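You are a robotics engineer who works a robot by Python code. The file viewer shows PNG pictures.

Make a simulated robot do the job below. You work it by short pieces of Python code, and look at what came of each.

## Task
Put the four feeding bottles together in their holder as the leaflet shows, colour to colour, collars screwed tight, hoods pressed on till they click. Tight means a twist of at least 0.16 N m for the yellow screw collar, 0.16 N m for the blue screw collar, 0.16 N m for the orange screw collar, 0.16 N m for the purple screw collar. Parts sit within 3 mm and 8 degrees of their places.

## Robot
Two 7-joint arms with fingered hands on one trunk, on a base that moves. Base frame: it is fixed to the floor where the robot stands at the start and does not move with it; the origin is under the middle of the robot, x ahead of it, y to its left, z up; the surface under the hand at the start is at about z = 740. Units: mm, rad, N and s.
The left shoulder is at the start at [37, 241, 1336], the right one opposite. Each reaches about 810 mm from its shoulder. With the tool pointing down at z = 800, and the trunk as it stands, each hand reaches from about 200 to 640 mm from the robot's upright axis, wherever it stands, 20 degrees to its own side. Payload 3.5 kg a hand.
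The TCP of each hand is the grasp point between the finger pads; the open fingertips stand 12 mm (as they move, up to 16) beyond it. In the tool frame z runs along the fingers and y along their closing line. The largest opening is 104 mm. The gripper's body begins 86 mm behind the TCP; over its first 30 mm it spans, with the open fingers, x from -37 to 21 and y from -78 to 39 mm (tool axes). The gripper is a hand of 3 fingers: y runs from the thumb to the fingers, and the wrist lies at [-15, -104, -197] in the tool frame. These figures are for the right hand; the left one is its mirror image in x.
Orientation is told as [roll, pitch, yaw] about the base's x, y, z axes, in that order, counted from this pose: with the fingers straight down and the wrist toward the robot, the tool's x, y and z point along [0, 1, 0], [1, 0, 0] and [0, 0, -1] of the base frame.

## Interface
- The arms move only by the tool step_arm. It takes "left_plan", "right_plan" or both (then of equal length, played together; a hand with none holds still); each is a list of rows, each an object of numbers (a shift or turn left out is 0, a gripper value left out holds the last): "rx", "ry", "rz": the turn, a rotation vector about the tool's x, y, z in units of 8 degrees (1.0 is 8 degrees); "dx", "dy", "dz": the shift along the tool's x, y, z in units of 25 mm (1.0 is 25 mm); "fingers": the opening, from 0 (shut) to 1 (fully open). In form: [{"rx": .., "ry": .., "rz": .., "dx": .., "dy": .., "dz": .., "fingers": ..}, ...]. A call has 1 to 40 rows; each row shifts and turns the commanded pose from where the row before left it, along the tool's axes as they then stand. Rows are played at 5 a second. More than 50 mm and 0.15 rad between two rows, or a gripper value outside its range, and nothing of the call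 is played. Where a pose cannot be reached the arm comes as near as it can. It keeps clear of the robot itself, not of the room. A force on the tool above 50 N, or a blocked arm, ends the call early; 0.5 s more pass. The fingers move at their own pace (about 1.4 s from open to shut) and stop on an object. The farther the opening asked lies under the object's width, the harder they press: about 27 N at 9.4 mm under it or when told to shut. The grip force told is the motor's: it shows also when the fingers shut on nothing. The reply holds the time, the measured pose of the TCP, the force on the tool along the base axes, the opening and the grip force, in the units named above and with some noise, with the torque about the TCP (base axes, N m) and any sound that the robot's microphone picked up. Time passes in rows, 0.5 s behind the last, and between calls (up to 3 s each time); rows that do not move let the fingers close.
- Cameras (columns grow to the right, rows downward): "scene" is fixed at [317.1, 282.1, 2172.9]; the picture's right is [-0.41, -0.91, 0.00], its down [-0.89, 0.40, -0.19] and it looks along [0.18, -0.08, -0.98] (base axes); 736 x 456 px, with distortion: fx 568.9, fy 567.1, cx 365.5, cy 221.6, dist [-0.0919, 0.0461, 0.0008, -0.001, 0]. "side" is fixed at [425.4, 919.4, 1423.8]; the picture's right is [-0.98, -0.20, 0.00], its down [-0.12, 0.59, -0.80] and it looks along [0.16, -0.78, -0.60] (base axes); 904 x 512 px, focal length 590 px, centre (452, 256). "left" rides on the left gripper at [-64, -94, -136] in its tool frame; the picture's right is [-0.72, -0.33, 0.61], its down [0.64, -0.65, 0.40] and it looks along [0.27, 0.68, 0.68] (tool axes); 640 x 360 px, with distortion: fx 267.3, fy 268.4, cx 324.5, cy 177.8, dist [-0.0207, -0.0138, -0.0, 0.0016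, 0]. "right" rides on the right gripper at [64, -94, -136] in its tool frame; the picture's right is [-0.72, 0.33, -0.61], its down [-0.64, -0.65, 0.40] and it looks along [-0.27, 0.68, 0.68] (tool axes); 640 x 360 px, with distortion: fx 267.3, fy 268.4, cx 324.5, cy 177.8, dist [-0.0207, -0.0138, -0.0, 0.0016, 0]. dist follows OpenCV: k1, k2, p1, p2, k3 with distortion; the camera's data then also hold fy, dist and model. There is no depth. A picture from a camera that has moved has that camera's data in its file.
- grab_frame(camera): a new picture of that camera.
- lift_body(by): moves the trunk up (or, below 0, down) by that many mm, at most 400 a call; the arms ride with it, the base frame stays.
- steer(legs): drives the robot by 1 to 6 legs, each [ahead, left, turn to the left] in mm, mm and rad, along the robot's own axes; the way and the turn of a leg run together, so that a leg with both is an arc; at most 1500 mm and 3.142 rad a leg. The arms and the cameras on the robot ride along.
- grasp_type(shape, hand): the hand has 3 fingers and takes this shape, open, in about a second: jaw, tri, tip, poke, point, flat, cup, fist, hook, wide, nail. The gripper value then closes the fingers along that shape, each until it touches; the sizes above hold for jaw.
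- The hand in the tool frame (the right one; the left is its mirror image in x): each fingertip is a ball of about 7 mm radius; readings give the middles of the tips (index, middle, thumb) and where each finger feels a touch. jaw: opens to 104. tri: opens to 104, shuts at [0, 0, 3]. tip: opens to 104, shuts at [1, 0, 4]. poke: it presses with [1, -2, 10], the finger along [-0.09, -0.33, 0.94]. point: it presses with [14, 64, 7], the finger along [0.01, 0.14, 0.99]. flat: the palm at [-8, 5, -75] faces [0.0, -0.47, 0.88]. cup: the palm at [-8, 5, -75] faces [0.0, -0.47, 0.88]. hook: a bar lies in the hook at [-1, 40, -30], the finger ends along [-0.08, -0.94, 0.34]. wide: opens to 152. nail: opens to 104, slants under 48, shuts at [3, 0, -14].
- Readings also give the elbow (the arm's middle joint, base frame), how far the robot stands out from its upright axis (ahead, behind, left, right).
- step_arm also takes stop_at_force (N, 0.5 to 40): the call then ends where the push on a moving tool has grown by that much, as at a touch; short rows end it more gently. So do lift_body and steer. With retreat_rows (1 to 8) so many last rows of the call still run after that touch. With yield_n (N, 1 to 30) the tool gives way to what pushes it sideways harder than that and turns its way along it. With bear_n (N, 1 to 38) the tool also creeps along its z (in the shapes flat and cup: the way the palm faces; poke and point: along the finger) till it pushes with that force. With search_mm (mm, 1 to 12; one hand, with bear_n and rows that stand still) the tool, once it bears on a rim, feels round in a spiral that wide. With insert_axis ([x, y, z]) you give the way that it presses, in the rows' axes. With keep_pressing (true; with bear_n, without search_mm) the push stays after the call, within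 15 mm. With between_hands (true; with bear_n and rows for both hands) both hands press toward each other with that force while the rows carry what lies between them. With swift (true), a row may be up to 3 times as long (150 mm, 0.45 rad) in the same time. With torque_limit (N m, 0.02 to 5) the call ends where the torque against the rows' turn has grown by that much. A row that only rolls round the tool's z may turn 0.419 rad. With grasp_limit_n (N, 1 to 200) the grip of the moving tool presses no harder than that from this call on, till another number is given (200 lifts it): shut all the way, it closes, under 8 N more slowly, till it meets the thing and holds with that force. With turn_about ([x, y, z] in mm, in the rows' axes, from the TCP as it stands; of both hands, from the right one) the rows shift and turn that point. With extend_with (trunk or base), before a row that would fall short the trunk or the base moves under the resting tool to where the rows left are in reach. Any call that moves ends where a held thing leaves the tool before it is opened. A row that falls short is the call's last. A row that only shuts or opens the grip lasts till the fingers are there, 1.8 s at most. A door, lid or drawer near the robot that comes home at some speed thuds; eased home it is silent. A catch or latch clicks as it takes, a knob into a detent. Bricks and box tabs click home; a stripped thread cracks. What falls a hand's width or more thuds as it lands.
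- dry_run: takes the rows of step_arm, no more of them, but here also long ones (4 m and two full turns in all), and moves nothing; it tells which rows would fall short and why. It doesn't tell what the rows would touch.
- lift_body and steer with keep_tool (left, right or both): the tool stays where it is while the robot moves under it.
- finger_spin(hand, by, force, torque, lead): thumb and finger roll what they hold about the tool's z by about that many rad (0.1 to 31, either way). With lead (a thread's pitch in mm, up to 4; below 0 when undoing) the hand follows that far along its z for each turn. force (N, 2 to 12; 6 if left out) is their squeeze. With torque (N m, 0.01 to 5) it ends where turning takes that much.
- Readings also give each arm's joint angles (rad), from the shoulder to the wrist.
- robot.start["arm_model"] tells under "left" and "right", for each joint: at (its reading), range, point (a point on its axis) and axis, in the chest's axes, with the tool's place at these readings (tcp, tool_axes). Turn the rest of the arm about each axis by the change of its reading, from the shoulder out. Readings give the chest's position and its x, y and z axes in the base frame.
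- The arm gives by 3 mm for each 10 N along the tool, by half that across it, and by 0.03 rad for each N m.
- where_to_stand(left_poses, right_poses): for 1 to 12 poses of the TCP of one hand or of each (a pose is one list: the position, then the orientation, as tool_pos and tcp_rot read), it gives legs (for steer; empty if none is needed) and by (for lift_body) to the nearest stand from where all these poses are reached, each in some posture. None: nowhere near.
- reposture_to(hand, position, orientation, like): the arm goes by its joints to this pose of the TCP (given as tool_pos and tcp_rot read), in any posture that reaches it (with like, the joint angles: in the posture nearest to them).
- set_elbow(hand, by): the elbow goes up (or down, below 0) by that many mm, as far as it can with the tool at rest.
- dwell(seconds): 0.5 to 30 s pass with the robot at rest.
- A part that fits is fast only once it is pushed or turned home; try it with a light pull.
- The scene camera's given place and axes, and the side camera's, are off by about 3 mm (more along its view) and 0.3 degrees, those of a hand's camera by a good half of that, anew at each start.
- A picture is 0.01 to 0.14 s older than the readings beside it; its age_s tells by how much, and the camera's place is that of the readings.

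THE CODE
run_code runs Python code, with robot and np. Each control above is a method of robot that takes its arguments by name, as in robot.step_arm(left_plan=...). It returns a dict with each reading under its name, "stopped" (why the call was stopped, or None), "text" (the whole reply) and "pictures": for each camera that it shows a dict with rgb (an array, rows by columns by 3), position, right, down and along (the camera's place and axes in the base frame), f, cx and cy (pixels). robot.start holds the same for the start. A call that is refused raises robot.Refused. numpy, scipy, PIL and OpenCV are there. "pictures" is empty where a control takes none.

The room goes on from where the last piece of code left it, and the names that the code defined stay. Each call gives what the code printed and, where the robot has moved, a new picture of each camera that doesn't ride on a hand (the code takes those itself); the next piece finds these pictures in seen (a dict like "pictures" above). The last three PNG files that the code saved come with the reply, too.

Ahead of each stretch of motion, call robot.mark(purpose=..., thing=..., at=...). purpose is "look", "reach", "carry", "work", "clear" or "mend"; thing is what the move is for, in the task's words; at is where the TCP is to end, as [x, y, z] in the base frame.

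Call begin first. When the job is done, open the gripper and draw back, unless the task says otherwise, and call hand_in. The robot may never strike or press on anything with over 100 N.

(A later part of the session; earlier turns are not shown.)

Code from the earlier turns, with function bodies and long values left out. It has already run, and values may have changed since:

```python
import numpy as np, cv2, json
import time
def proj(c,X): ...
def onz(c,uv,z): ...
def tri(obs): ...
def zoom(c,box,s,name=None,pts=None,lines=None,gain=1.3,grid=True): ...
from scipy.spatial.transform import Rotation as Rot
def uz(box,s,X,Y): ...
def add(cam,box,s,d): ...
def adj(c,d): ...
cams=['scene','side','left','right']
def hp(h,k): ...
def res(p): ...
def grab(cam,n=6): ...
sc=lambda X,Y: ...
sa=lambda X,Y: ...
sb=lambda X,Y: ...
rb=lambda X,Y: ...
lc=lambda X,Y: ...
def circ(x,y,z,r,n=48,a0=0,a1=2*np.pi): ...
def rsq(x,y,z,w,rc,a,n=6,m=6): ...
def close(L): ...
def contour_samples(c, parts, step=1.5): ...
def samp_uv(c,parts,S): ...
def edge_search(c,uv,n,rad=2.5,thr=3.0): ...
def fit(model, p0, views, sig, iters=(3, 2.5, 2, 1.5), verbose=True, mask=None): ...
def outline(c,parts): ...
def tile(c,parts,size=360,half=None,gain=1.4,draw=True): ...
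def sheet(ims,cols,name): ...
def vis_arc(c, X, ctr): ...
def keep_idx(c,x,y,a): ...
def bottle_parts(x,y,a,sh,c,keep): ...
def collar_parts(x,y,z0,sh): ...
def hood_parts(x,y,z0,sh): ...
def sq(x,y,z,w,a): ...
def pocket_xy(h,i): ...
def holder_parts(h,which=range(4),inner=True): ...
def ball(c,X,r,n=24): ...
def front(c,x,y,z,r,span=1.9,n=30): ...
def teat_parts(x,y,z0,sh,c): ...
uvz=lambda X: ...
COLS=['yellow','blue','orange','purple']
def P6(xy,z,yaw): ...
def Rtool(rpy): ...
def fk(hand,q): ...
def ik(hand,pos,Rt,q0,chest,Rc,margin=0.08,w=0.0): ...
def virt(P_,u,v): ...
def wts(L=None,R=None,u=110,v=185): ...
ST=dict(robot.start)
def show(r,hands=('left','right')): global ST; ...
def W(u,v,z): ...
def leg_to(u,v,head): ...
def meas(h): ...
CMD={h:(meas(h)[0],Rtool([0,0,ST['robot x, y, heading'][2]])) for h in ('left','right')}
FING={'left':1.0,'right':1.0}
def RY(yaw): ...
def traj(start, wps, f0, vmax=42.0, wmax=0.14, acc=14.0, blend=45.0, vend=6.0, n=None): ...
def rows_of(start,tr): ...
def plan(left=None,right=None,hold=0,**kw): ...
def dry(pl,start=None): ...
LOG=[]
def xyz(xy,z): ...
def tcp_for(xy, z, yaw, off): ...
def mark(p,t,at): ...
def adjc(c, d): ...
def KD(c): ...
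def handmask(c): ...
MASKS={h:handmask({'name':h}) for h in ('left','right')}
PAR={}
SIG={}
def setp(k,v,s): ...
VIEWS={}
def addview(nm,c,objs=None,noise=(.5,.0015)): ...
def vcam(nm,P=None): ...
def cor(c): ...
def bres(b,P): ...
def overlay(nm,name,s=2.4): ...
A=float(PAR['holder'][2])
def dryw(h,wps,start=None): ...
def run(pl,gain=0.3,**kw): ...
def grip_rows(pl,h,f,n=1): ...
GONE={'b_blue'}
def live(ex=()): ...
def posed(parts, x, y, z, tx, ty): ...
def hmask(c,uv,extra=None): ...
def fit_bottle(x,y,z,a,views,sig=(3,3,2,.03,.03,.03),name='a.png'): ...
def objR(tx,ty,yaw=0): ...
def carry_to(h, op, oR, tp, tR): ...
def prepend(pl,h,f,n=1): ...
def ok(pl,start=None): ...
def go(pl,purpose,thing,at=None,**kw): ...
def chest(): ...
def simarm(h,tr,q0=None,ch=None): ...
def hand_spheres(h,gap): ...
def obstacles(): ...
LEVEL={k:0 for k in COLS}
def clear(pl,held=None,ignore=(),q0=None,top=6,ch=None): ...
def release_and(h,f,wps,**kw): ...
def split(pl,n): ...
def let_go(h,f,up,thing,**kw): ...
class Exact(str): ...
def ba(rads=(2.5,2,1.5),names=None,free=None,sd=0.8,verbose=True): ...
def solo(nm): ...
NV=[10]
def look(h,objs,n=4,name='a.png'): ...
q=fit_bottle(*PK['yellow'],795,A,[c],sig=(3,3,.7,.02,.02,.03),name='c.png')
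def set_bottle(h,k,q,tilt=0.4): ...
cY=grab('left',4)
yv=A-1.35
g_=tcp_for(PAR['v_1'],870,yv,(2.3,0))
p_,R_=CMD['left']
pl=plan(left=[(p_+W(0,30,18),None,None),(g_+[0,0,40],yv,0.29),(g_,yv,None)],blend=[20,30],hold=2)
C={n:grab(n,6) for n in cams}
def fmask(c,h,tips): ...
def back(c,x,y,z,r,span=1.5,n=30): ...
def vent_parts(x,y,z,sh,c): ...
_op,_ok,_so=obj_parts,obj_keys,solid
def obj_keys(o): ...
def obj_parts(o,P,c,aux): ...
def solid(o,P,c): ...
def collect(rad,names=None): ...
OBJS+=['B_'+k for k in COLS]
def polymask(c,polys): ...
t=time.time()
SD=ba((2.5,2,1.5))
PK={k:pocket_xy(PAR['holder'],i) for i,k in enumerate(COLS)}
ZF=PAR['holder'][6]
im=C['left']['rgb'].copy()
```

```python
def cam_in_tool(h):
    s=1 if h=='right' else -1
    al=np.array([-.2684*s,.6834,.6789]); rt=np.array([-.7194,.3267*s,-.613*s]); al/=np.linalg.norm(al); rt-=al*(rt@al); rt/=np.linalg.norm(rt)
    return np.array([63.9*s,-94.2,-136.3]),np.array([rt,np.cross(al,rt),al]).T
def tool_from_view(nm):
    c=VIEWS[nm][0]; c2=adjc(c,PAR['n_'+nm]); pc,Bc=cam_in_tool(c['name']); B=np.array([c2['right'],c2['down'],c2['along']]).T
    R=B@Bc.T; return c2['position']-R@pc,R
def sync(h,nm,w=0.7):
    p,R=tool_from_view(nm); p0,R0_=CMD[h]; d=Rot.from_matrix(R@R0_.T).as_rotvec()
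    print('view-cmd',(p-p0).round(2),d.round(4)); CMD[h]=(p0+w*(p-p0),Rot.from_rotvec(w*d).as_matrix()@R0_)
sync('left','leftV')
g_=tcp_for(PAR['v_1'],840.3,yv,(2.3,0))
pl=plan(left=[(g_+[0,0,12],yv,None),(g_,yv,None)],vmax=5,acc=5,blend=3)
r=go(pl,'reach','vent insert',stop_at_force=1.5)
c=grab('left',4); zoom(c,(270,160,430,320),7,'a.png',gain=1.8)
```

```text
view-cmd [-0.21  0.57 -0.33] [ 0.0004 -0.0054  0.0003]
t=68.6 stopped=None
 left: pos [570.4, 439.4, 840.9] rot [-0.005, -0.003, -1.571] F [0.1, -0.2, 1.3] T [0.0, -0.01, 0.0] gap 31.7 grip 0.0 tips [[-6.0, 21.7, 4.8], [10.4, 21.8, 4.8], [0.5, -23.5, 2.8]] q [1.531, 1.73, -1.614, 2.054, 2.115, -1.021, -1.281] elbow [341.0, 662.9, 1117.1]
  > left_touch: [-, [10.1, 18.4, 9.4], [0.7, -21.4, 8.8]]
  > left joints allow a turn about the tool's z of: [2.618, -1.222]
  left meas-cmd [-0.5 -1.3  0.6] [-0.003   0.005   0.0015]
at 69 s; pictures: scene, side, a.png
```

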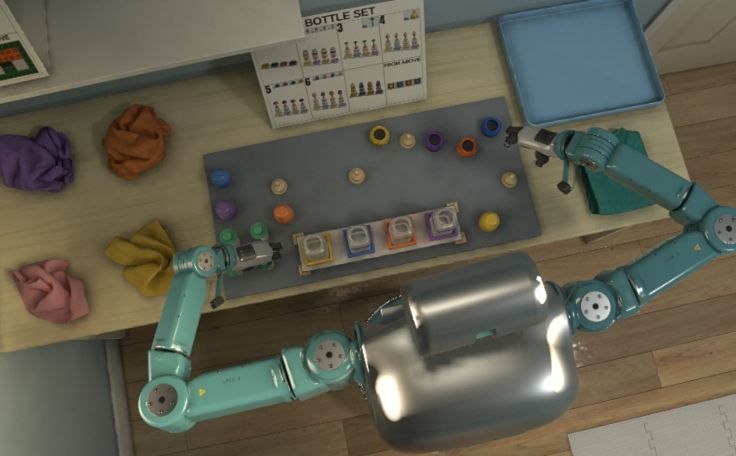

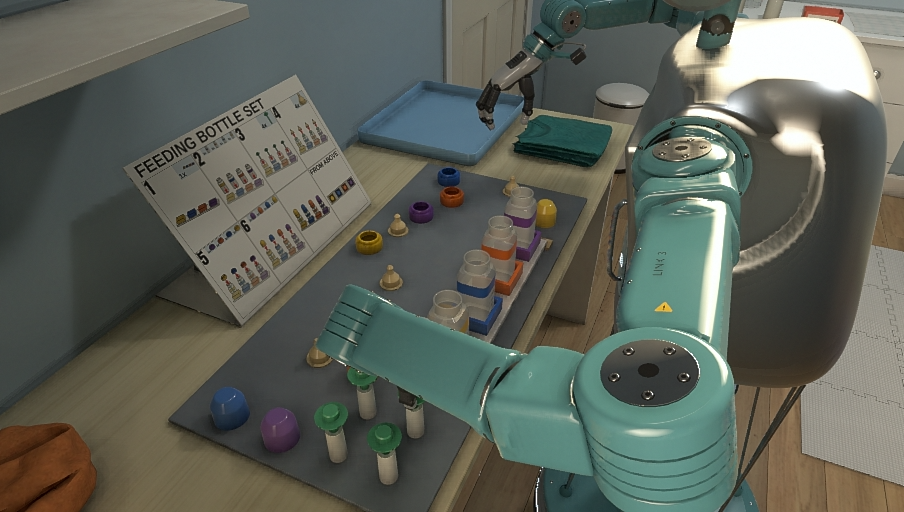

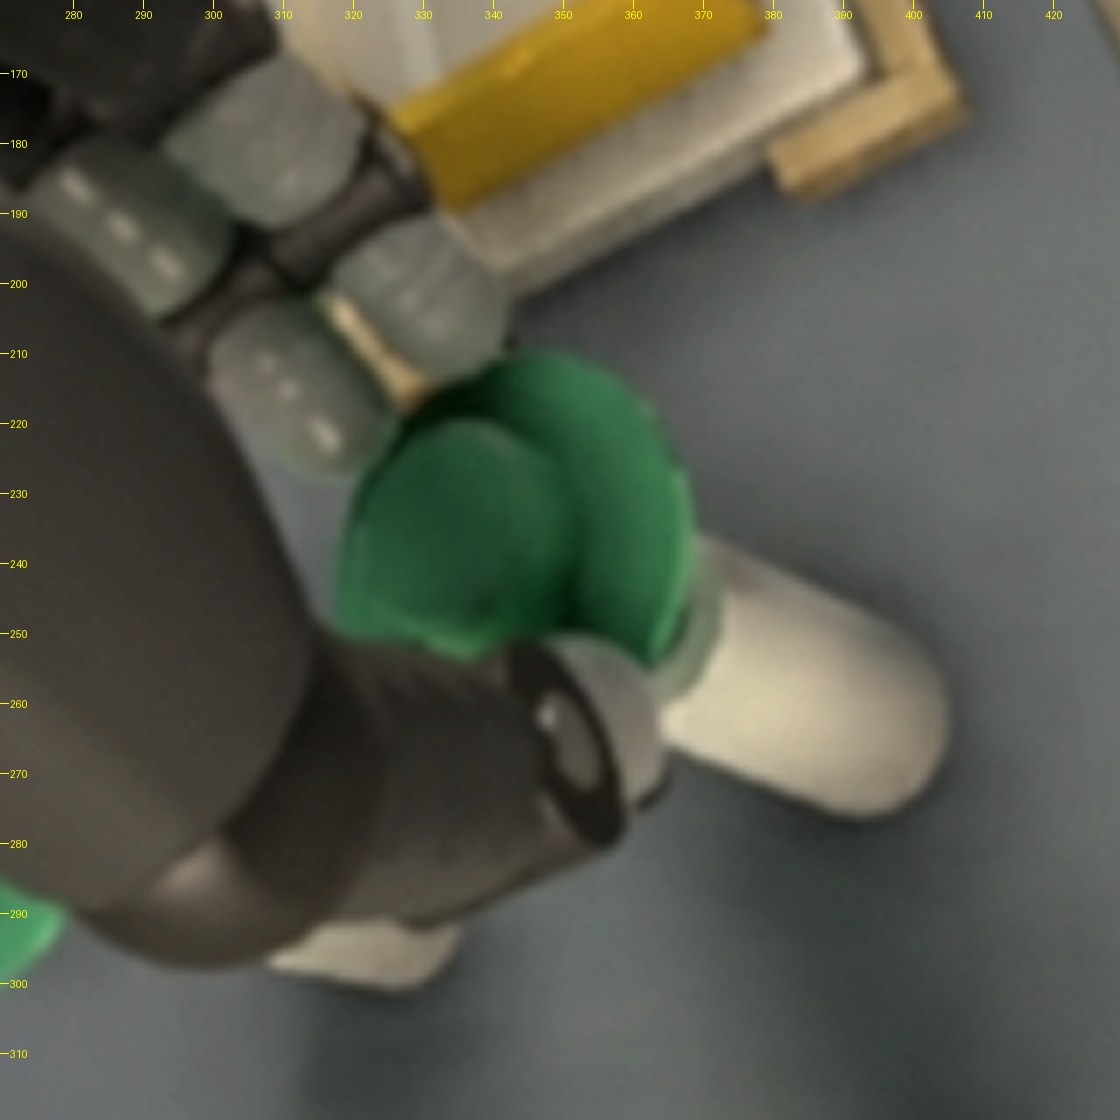

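```python
def hview(h,objs=None,n=4,name=None,do_sync=True):
    NV[0]+=1; nm=h+str(NV[0]); c=grab(h,n); c['mask']=fmask(c,h,ST[h+'_fingertips']); addview(nm,c,live() if objs is None else objs,noise=(.6,.0016))
    if name: zoom(c,(0,0,640,360),2.2,name,grid=False,gain=1.5)
    c2=solo(nm)
    if do_sync: sync(h,nm)
    return c2,nm
def fit_vent(x,y,z,views,sig=(3,3,1,.02,.02),name='c.png',iters=(4,3,2,1.5)):
    m=lambda p,c:posed(vent_parts(p[0],p[1],p[2],PAR['vsh'],c),*p[:5])
    q=fit(m,[x,y,z,0,0],views,sig,iters=iters,mask=hmask,verbose=False)
    if name: sheet([tile(c,m(q,c),size=560,gain=1.8) for c in views],len(views),name)
    return q
def intool(h,q):
    p_,R_=CMD[h]; print('in tool',(R_.T@(q[:3]-p_)).round(2),(R_.T@objR(q[3],q[4])[:,2]).round(3))
c,nm=hview('left',live(['v_1']))
q=fit_vent(*PAR['v_1'],PAR['vz'][0],[c],sig=(3,3,3,.02,.02),name='b.png'); print(q.round(3)); intool('left',q)
p_,R_=CMD['left']
pl={'left':[(p_+[0,0,1.9],R_,FING['left']),(p_+[0,0,1.9],R_,0.0)]}
r=go(pl,'reach','vent insert',grasp_limit_n=6)
c,nm=hview('left',live(['v_1']))
q=fit_vent(*PAR['v_1'],PAR['vz'][0],[c],sig=(3,3,.5,.02,.02)); print(q.round(3)); intool('left',q)
```

```text
left15 377 mad 0.22 [-0.23 -0.1   1.42] [-0.3 -2.8  0.2]
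view-cmd [-0.64  0.26 -0.47] [-0.0023  0.0034  0.0017]
[573.661 439.331 828.49    0.021  -0.031]
in tool [ 3.37  1.14 11.65] [ 0.017  0.034 -0.999]
t=69.7 stopped=None
 left: pos [570.1, 440.3, 843.0] rot [-0.005, -0.003, -1.571] F [0.2, 0.0, 0.2] T [-0.02, 0.03, -0.01] gap 24.8 grip 0.8 tips [[-6.2, 16.6, 4.1], [10.5, 18.7, 4.1], [0.5, -22.0, 3.7]] q [1.532, 1.733, -1.611, 2.058, 2.117, -1.026, -1.278] elbow [345.1, 663.2, 1115.2]
  > left_touch: [[-4.0, 16.7, 10.1], -, -]
  > left joints allow a turn about the tool's z of: [2.618, -1.047]
  left meas-cmd [-0.2 -0.2  0.9] [-0.0005  0.0011 -0.0001]
left16 375 mad 0.23 [ 0.52  0.32 -1.  ] [ 0.2 -2.4 -0.5]
view-cmd [-0.05 -0.65 -0.59] [-0.0019  0.0007 -0.0007]
[573.026 442.827 829.345  -0.023   0.012]
in tool [ 2.86 -2.9  12.55] [-0.028 -0.008 -1.   ]
at 70 s; pictures: scene, side, b.png, c.png
```

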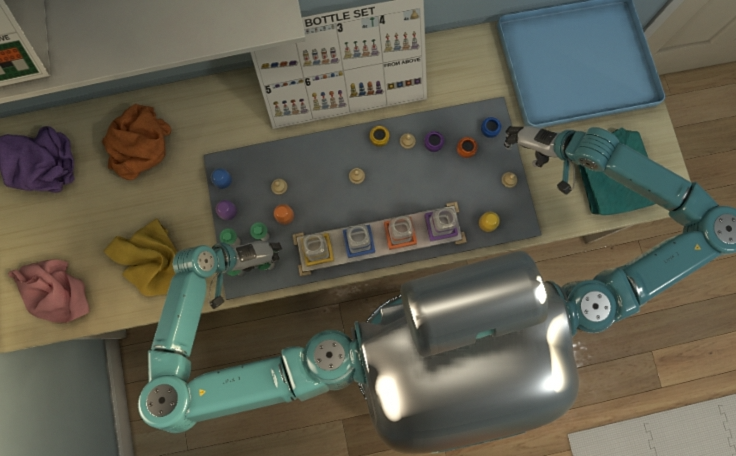

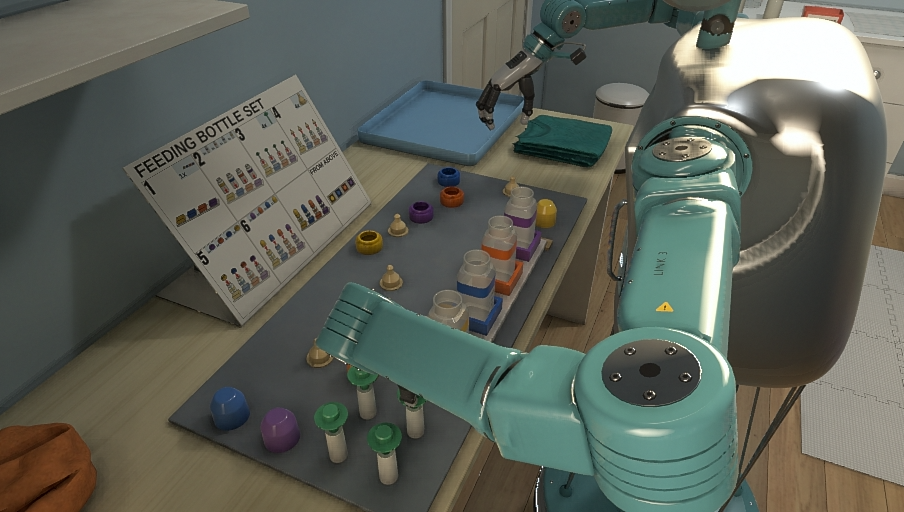

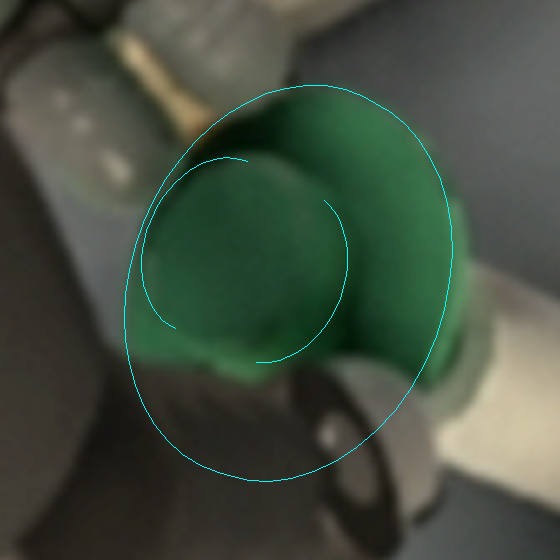

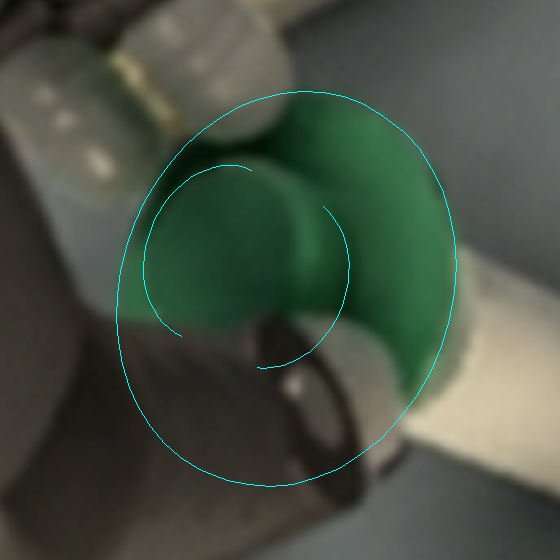

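```python
import ast,re
def refresh(h='left'):
    t=robot.grab_frame(camera=h)['text']
    for ln in t.split('\n'):
        if ': ' in ln:
            k,v=ln.split(': ',1)
            try: ST[k]=ast.literal_eval(v.replace('-,','None,').replace('-]','None]'))
            except Exception: pass
    print([l for l in t.split('\n') if l.startswith((h,'clock'))])
refresh()
c,nm=hview('left',live(['v_1']))
q=fit_vent(*PAR['v_1'],PAR['vz'][0],[c],sig=(3,3,.5,.02,.02)); print(q.round(3)); intool('left',q)
zoom(c,(270,160,430,320),7,'a.png',gain=1.8)
```

```text
[]
left17 376 mad 0.21 [ 0.56  0.29 -1.03] [ 0.1 -2.4 -0.7]
view-cmd [-0.07 -0.17 -0.17] [-0.0006  0.0003 -0.0001]
[572.952 442.941 829.393  -0.023   0.012]
in tool [ 2.83 -3.14 12.38] [-0.028 -0.008 -1.   ]
at 70 s; pictures: c.png, a.png
```

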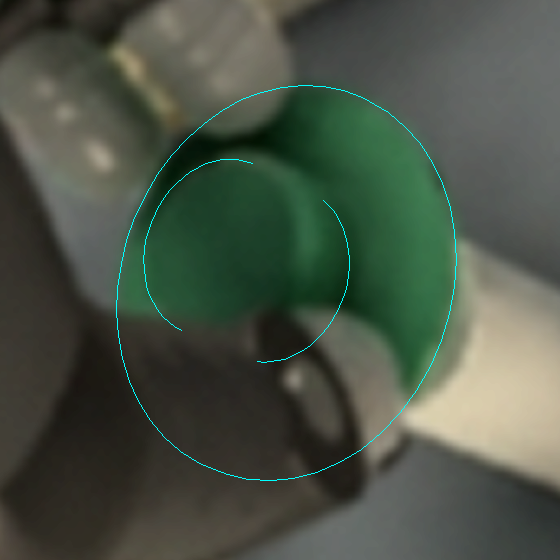

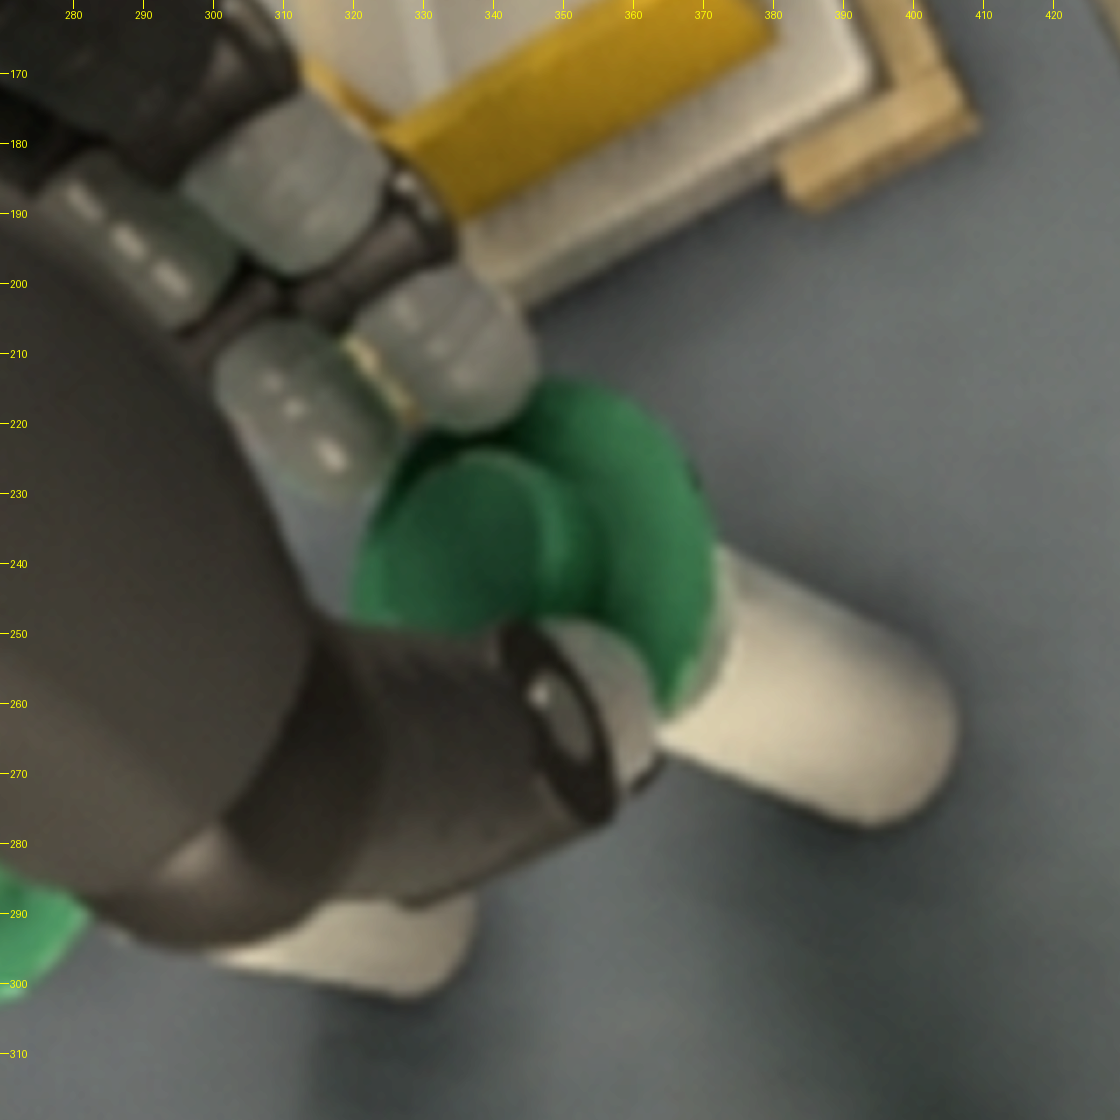

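```python
p_,R_=CMD['left']
pl={'left':[(p_+[0,0,0.4],R_,0.0)]*4}
r=go(pl,'reach','vent insert',grasp_limit_n=6)
c,nm=hview('left',live(['v_1']))
q=fit_vent(*PAR['v_1'],PAR['vz'][0],[c],sig=(3,3,.5,.02,.02)); print(q.round(3)); intool('left',q)
zoom(c,(270,160,430,320),7,'a.png',gain=1.8)
```

```text
t=70.7 stopped=None
 left: pos [570.1, 440.3, 843.5] rot [-0.005, -0.003, -1.571] F [-0.7, 0.1, 1.0] T [-0.02, 0.01, -0.01] gap 19.9 grip 6.0 tips [[-5.9, 14.8, 6.0], [10.5, 18.7, 4.1], [-0.1, -17.7, 3.7]] q [1.532, 1.733, -1.609, 2.058, 2.117, -1.028, -1.276] elbow [345.1, 663.2, 1115.2]
  > left_mean force: [-0.12, 0.04, 0.56]
  > left_touch: [[-2.9, 16.6, 11.7], [6.7, 16.5, 11.7], [-1.2, -13.7, 5.1]]
  > right_mean force: [0.1, -0.16, -0.24]
  > left joints allow a turn about the tool's z of: [2.618, -1.047]
  left meas-cmd [-0.1  0.4  1.3] [0.0014 0.     0.0004]
left18 377 mad 0.22 [ 0.45  0.15 -1.02] [ 0.3 -2.3 -0.6]
view-cmd [ 0.08 -0.1  -0.44] [-0.0004  0.0001 -0.0003]
[573.422 441.682 829.497   0.006  -0.033]
in tool [ 3.28 -1.82 12.76] [ 0.001  0.038 -0.999]
at 71 s; pictures: scene, side, c.png, a.png
```

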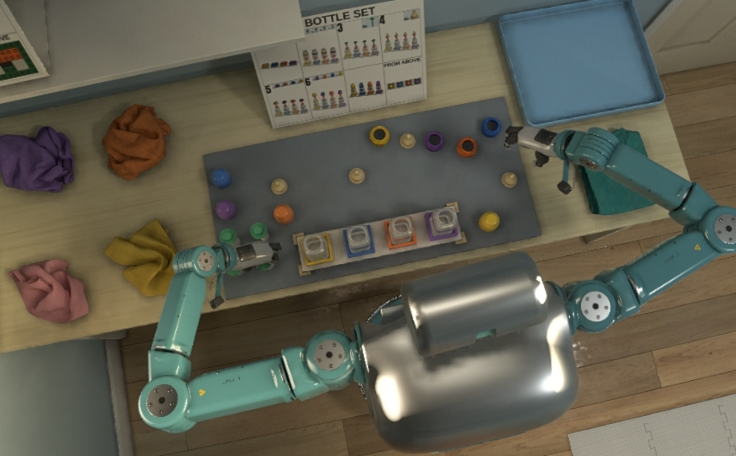

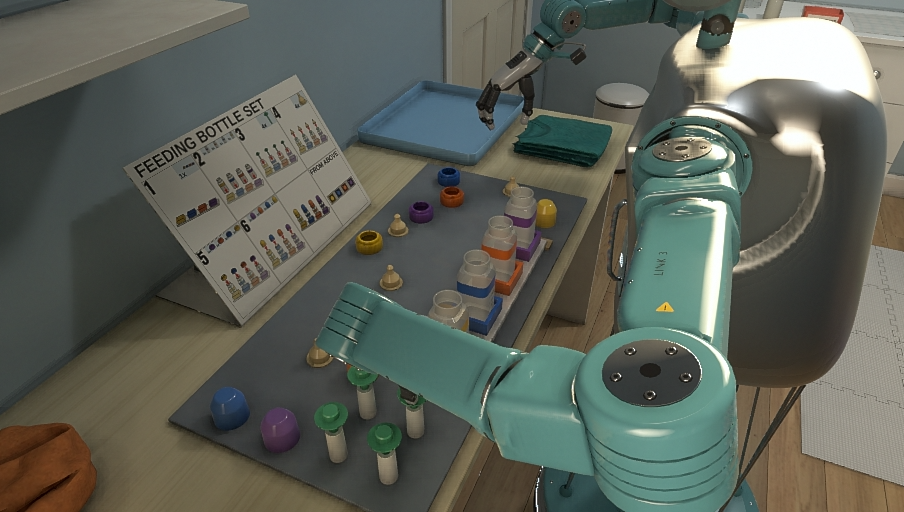

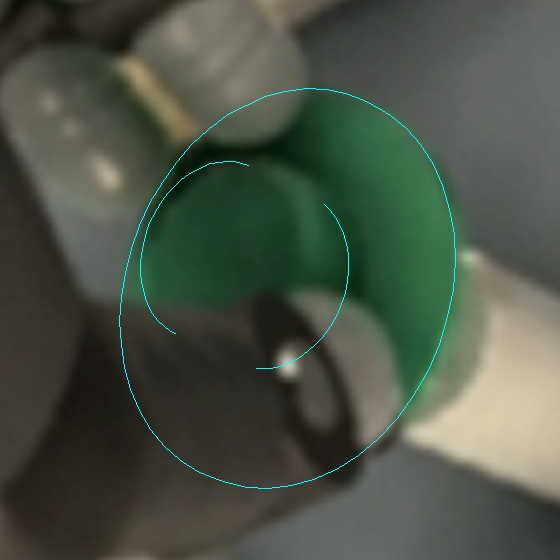

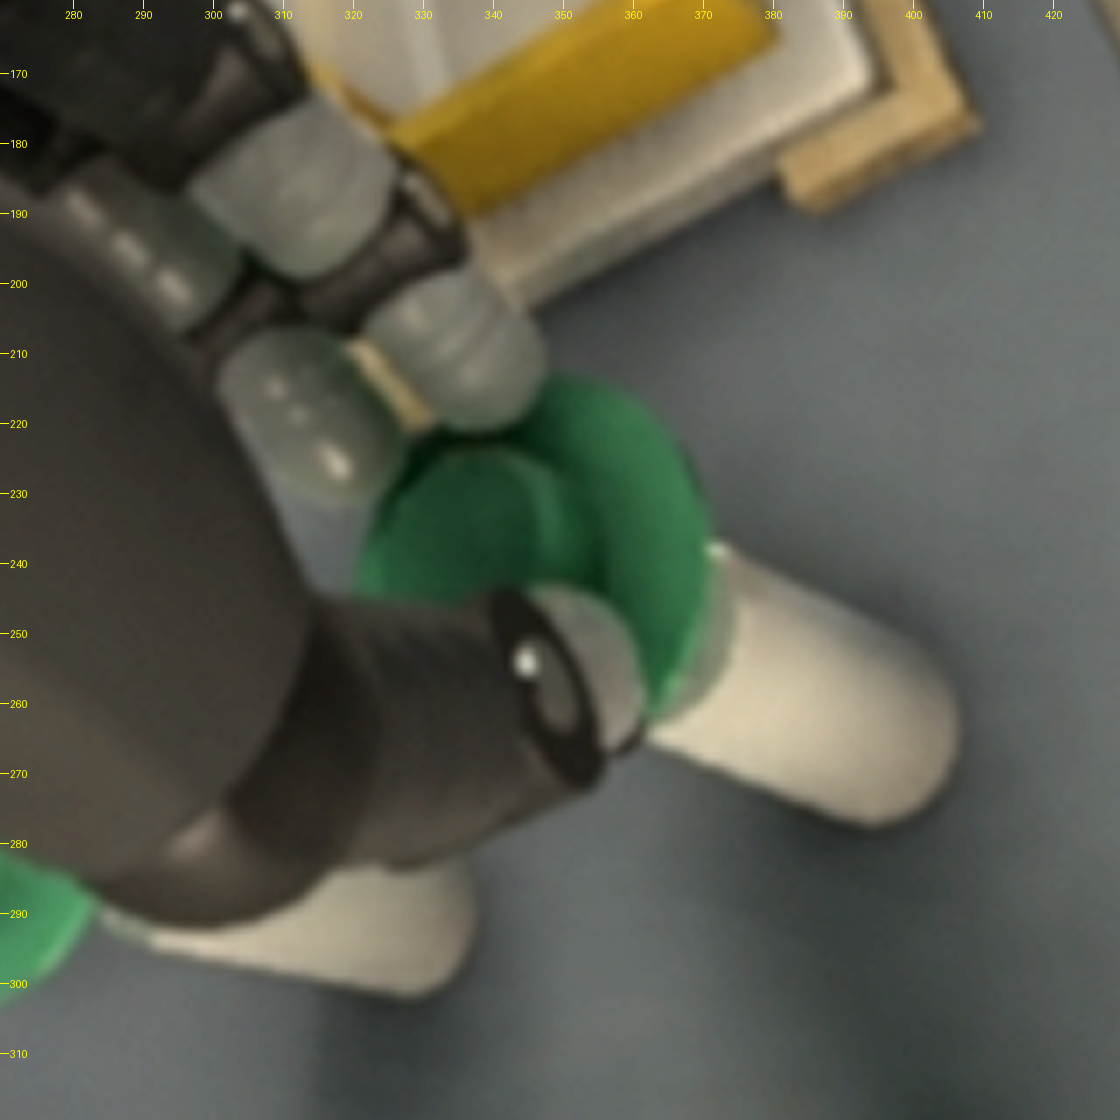

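```python
p_,R_=CMD['left']; print(p_)
g_=tcp_for(PAR['v_1'],p_[2]+1.0,yv,(2.3,0.8)); print(g_)
pl={'left':[(p_+[0,0,0.5],R_,0.225),(g_,R_,0.225),(g_,R_,0.225)]+[(g_,R_,0.0)]*5}
r=go(pl,'mend','vent insert',grasp_limit_n=6)
c,nm=hview('left',live(['v_1']))
q=fit_vent(*PAR['v_1'],PAR['vz'][0],[c],sig=(3,3,.5,.02,.02)); print(q.round(3)); intool('left',q)
zoom(c,(270,160,430,320),7,'a.png',gain=1.8)
```

```text
[570.20807383 439.91989469 842.28612065]
[570.94038422 441.51056074 843.28612065]
t=72.9 stopped=None
 left: pos [570.6, 441.4, 843.7] rot [-0.005, -0.005, -1.571] F [-0.8, -2.0, 0.0] T [-0.05, 0.0, -0.02] gap 19.5 grip 5.4 tips [[-7.4, 16.3, 6.4], [11.3, 18.3, 5.6], [-0.1, -17.7, 3.7]] q [1.534, 1.733, -1.607, 2.053, 2.122, -1.033, -1.283] elbow [345.1, 663.2, 1115.2]
  > left_mean force: [0.01, -1.53, 0.15]
  > left_touch: [[-2.1, 17.3, 12.3], [7.4, 17.2, 12.1], [1.1, -11.8, 3.3]]
  > right_mean force: [0.17, 0.09, -0.14]
  > left joints allow a turn about the tool's z of: [2.618, -1.222]
  left meas-cmd [-0.3 -0.1  0.4] [-0.0007 -0.0001  0.0005]
left19 390 mad 0.21 [-0.25 -1.07  0.12] [ 0.8 -1.  -0. ]
view-cmd [-0.   -0.06  0.04] [-0.0014 -0.0017  0.0001]
[573.91  442.715 829.23   -0.02   -0.007]
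in tool [ 3.13 -1.36 14.19] [-0.024  0.012 -1.   ]
at 73 s; pictures: scene, side, c.png, a.png
```

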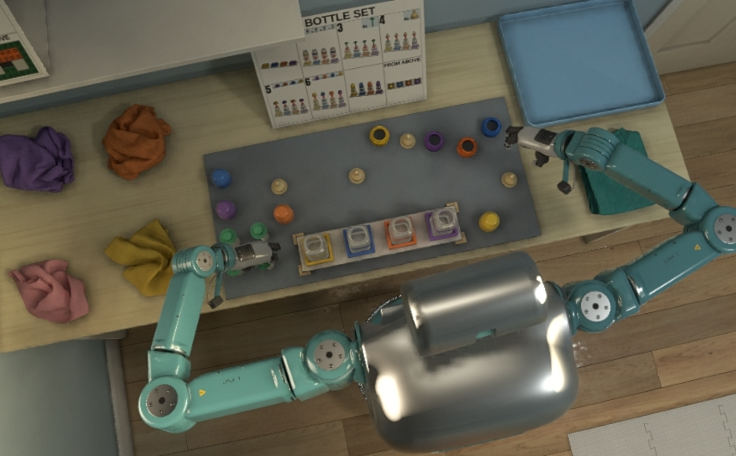

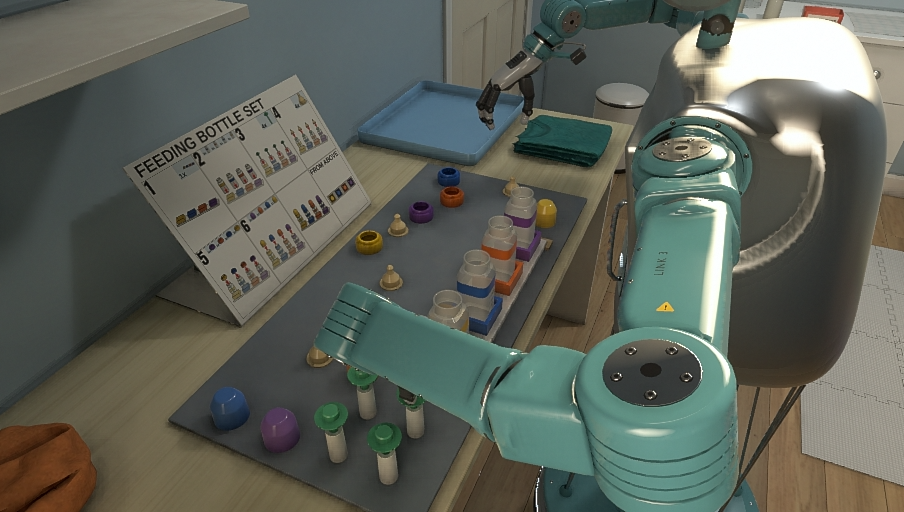

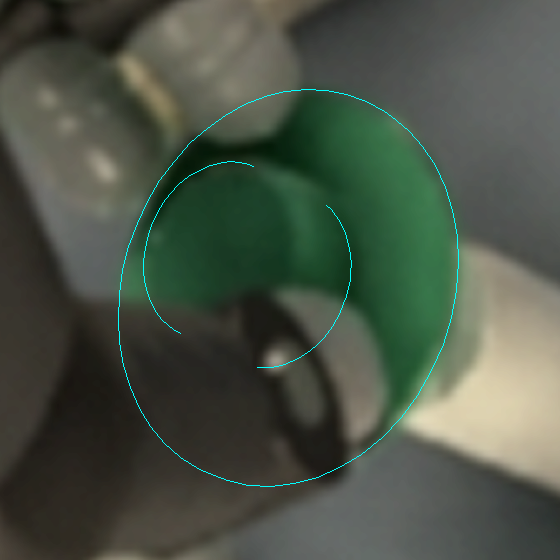

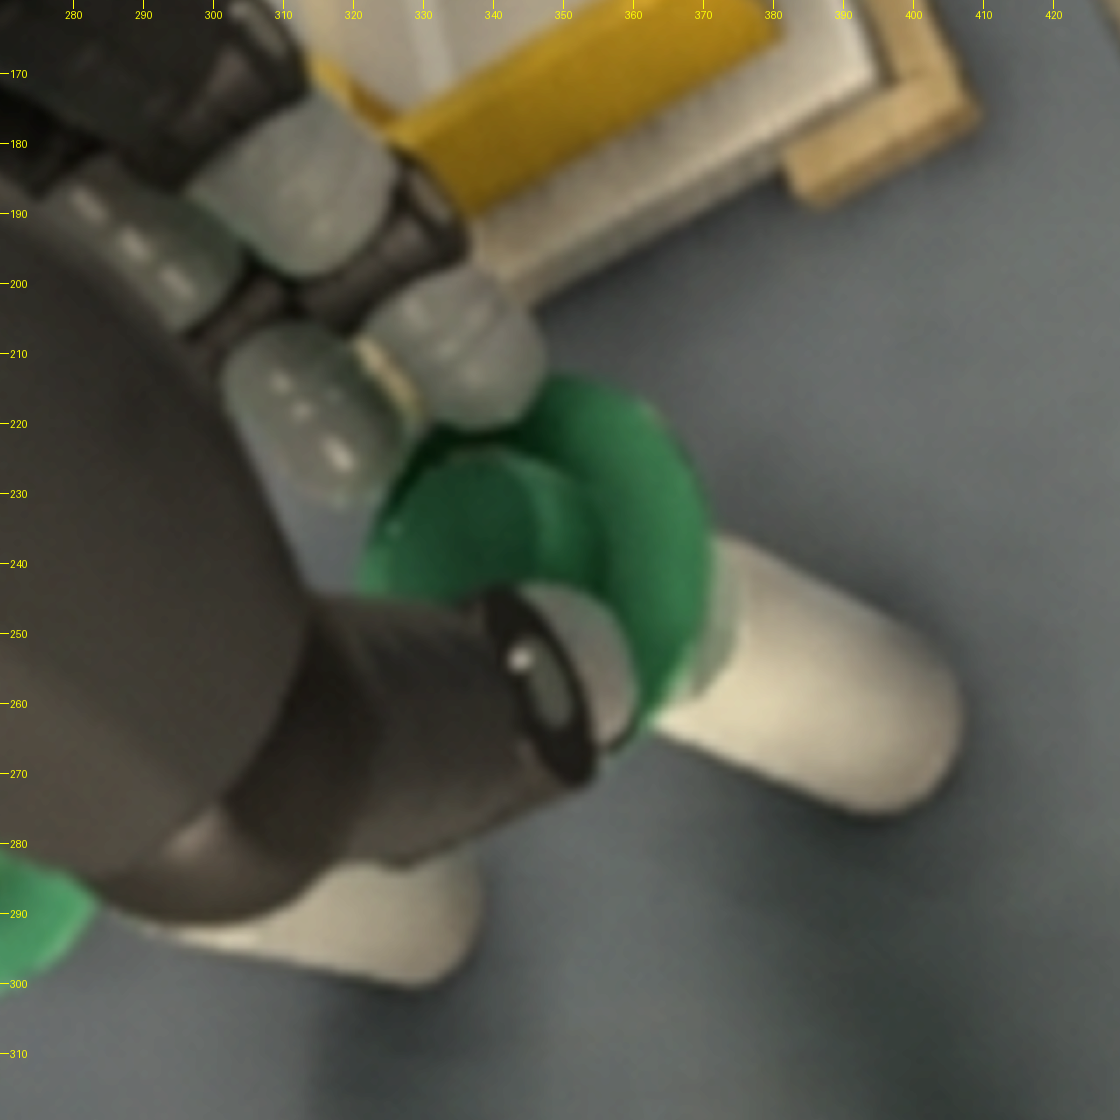

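```python
for nm in ['left15','left16','left17']: del VIEWS[nm]; del PAR['n_'+nm]
SIG['vz']=(np.array([830.7]),np.array([0.2]))
SD=ba((2,1.5),verbose=False)
for k in ['cam_left','cam_right','cam_side','holder','zm','vz','vsh','v_1']: print(k,PAR[k].round(4))
PK={k:pocket_xy(PAR['holder'],i) for i,k in enumerate(COLS)}; ZF=PAR['holder'][6]; ZN=ZF+PAR['bsh'][4]; print(ZN)
p_,R_=CMD['left']
g_=tcp_for(PAR['v_1'],833.3,yv,(2.4,0.3)); R1=RY(yv)
pl={'left':[(p_,R_,0.5),(g_+[0,0,6],R1,0.5),(g_+[0,0,1.5],R1,0.5),(g_,R1,0.5),(g_,R1,0.5)]+[(g_,R1,0.0)]*5}
r=go(pl,'mend','vent insert',grasp_limit_n=6)
c,nm=hview('left',live(['v_1']))
q=fit_vent(*PAR['v_1'],PAR['vz'][0],[c],sig=(3,3,.5,.02,.02)); print(q.round(3)); intool('left',q)
zoom(c,(270,160,430,320),7,'a.png',gain=1.8)
```

```text
cam_left [-0.1994 -0.7393 -2.1889  0.0017 -0.0004 -0.0016]
cam_right [ 2.4471  1.2317  2.8677  0.001   0.0025 -0.0013]
cam_side [ 0.9366 -0.2517  0.2562  0.0013  0.0013  0.0006]
holder [520.076  160.4028  -0.222  105.0273  69.3677 784.6349 761.2019  57.0542]
zm [749.2985]
vz [830.6663]
vsh [20.5366 10.9455  9.1298]
v_1 [573.2887 440.695 ]
883.7032155760828
t=76.3 stopped=None
 left: pos [570.4, 442.4, 832.8] rot [-0.001, 0.006, -1.569] F [0.1, 0.5, 0.4] T [0.02, -0.02, 0.01] gap 34.0 grip 4.2 tips [[-5.8, 23.2, 3.8], [11.1, 22.3, 3.8], [1.3, -27.2, 3.0]] q [1.517, 1.724, -1.621, 2.051, 2.103, -1.004, -1.29] elbow [347.1, 661.4, 1114.3]
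  > left_mean force: [0.15, -0.15, 0.34]
  > left_touch: [[-5.2, 17.7, 2.1], [9.7, 18.1, 1.9], [2.2, -21.2, 3.0]]
  > right_mean force: [0.06, -0.11, 0.04]
  > left joints allow a turn about the tool's z of: [2.618, -1.222]
  left meas-cmd [-0.5  1.4 -0.5] [0.006  0.001  0.0035]
left20 390 mad 0.22 [-0.15 -0.78  0.27] [0.5 0.5 1. ]
view-cmd [ 0.41  0.58 -0.19] [ 0.0031 -0.0003  0.0003]
[573.988 442.116 830.64   -0.006   0.023]
in tool [ 2.96 -0.28  2.38] [-0.006 -0.027 -1.   ]
at 76 s; pictures: scene, side, c.png, a.png
```

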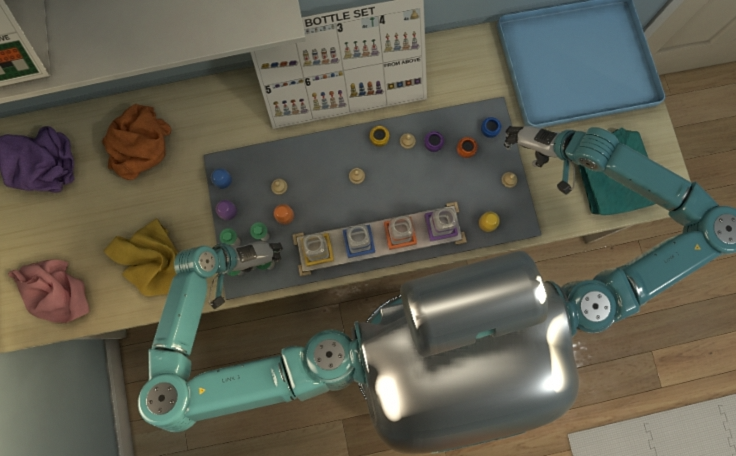

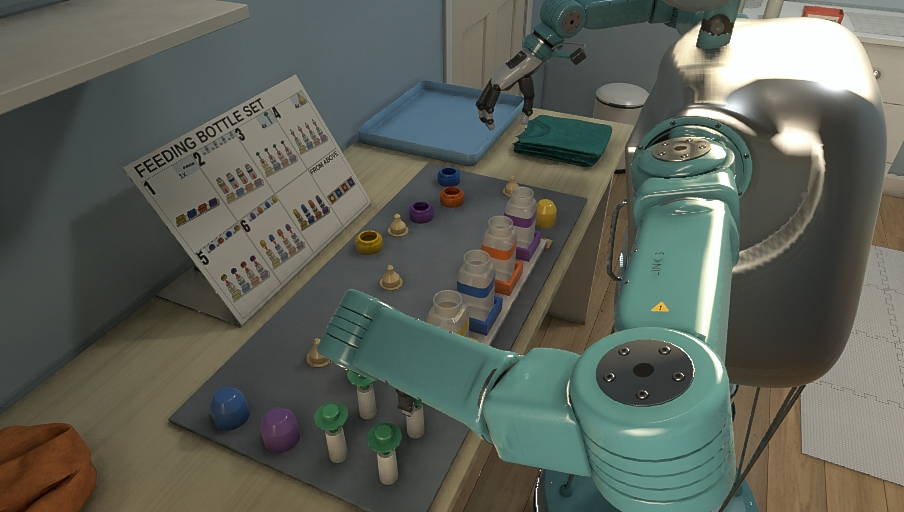

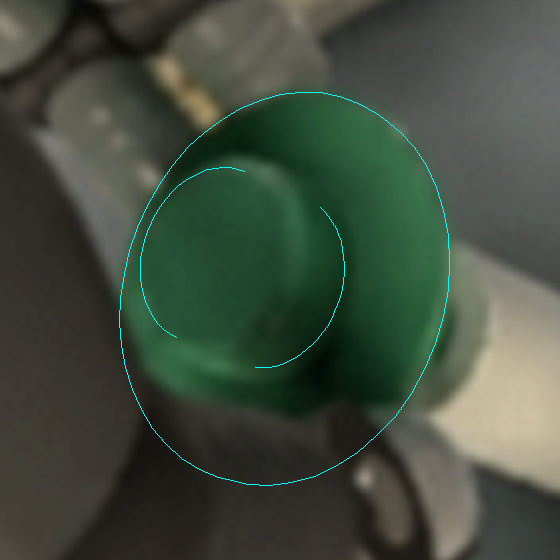

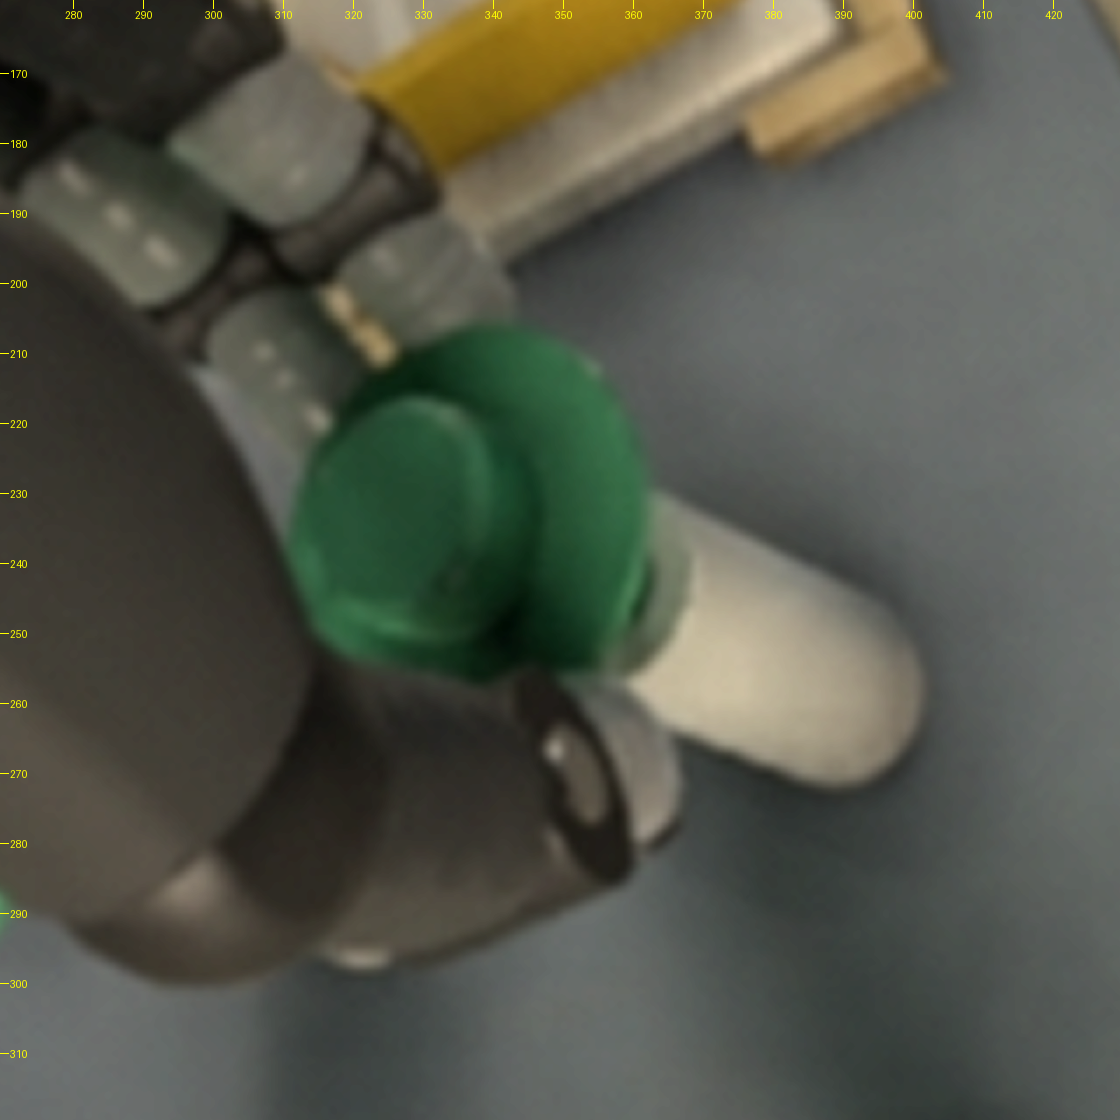

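```python
p_,R_=CMD['left']
tg=tcp_for(PAR['B_purple'],990,yv,(2.4,-1.0))
pl=plan(left=[(p_+[0,0,168],None),(tg+[0,0,11],yv),(tg,None)],blend=[70,10],acc=10,hold=2)
print(np.array([q_[0]-p_ for q_ in pl['left']]).round(0)[:9])
GONE.add('v_1')
clear(pl,held=(7,84,35))
r=go(pl,'carry','vent insert',tg-[0,0,100])
C={n:grab(n,4) for n in ('side','right')}
c,nm=hview('left',name='a.png')
zoom(C['right'],(0,0,640,360),2.2,'b.png',grid=False)
```

```text
[[   0.    0.    9.]
 [   0.    0.   28.]
 [   0.    0.   56.]
 [   0.    0.   94.]
 [  -1.   -6.  133.]
 [  -7.  -33.  161.]
 [ -15.  -72.  168.]
 [ -23. -112.  168.]
 [ -31. -152.  168.]]
Traceback (most recent call last):
  File "code45", line 7, in <module>
    clear(pl,held=(7,84,35))
    ~~~~~^^^^^^^^^^^^^^^^^^^
  File "code26", line 37, in clear
    O=[o for o in obstacles() if o[0] not in ignore]
                  ~~~~~~~~~^^
  File "code26", line 31, in obstacles
    O+= {'b':[(o,PAR[o][:2],33,zm+102),(o,PAR[o][:2],21,zm+124)],'c':[(o,PAR[o],26,zm+28)],'h':[(o,PAR[o],25,zm+46)],'t':[(o,PAR[o],21,zm+14),(o,PAR[o],8,zm+43)],'v':[(o,PAR[o],21,839)]}[o[0]]
        ~~~~~~~~~~~~~~~~~~~~~~~~~~~~~~~~~~~~~~~~~~~~~~~~~~~~~~~~~~~~~~~~~~~~~~~~~~~~~~~~~~~~~~~~~~~~~~~~~~~~~~~~~~~~~~~~~~~~~~~~~~~~~~~~~~~~~~~~~~~~~~~~~~~~~~~~~~~~~~~~~~~~~~~~~~~~~~~~~~^^^^^^
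KeyError: 'B'
at 76 s; pictures: none, as the robot has not moved
```

```python
def obstacles():
    O=[]; zm=PAR['zm'][0]
    for o in OBJS:
        if o[0]=='p': q=PK[COLS[int(o[2])]]; O.append((o,q,44,785)); continue
        if o[0]=='v': O.append((o+'s',PAR[o],12,805))
        if o in GONE or o[0] not in 'bchtv': continue
        O+= {'b':[(o,PAR[o][:2],33,zm+102),(o,PAR[o][:2],21,zm+124)],'c':[(o,PAR[o],26,zm+28)],'h':[(o,PAR[o],25,zm+46)],'t':[(o,PAR[o],21,zm+14),(o,PAR[o],8,zm+43)],'v':[(o,PAR[o],21,841)]}[o[0]]
    for k,lv in LEVEL.items():
        if lv: O.append(('A_'+k,PK[k],33,863)); O+=[('A_'+k,PK[k],r_,z_) for r_,z_ in {1:[(21,885)],2:[(21,898)],3:[(21,901),(8,932)],4:[(26,896),(8,932)],5:[(26,938)]}[lv]]
    return O
pl=plan(left=[(p_+[0,0,168],None),(tg+[0,0,11],yv),(tg,None)],blend=[70,10],acc=8,hold=2)
clear(pl,held=(7,84,35))
r=go(pl,'carry','vent insert',tg-[0,0,100])
C={n:grab(n,4) for n in ('side','right')}
c,nm=hview('left',name='a.png')
zoom(C['right'],(0,0,640,360),2.2,'b.png',grid=False)
```

```text
left rows 22 ikerr 0.2 end q [ 1.91  0.34 -1.41  2.14  1.47 -1.1   0.53] elbow [ 599.  370. 1152.] min elbow z 1116
    [('held', 'v_1s', -16, 0), ('thumb', 'v_3', 20, 0), ('held', 'A_purple', 21, 19), ('tip', 'v_3', 22, 0), ('tip', 'v_1s', 27, 0), ('held', 'A_orange', 32, 14)]
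t=77.9 stopped=stopped in row 6 (left hand): the held thing left the tool; the commanded pose is now the measured one
 left: pos [572.4, 441.8, 921.9] rot [0.001, 0.006, -1.571] F [-0.2, -0.3, -0.1] T [0.01, 0.0, 0.02] gap 19.9 grip 0.1 tips [[-5.9, 14.5, 3.7], [10.6, 15.4, 3.9], [-0.1, -17.7, 2.5]] q [1.593, 1.772, -1.381, 2.091, 2.175, -1.243, -1.129] elbow [332.6, 664.0, 1123.1]
  > left joints allow a turn about the tool's z of: [2.618, -1.047]
  > heard: thud
  > stopped in row 6 (left hand): the held thing left the tool; the commanded pose is now the measured one
  left meas-cmd [ 89.8 435.2 -68.1] [ 0.006  -0.001   0.0015]
  CMD reset
left21 458 mad 0.21 [0.03 0.42 0.17] [-0.7 -1.4  0.7]
view-cmd [-0.31 -0.35  0.31] [-0.0003 -0.0013  0.0001]
at 78 s; pictures: scene, side, a.png, b.png
```

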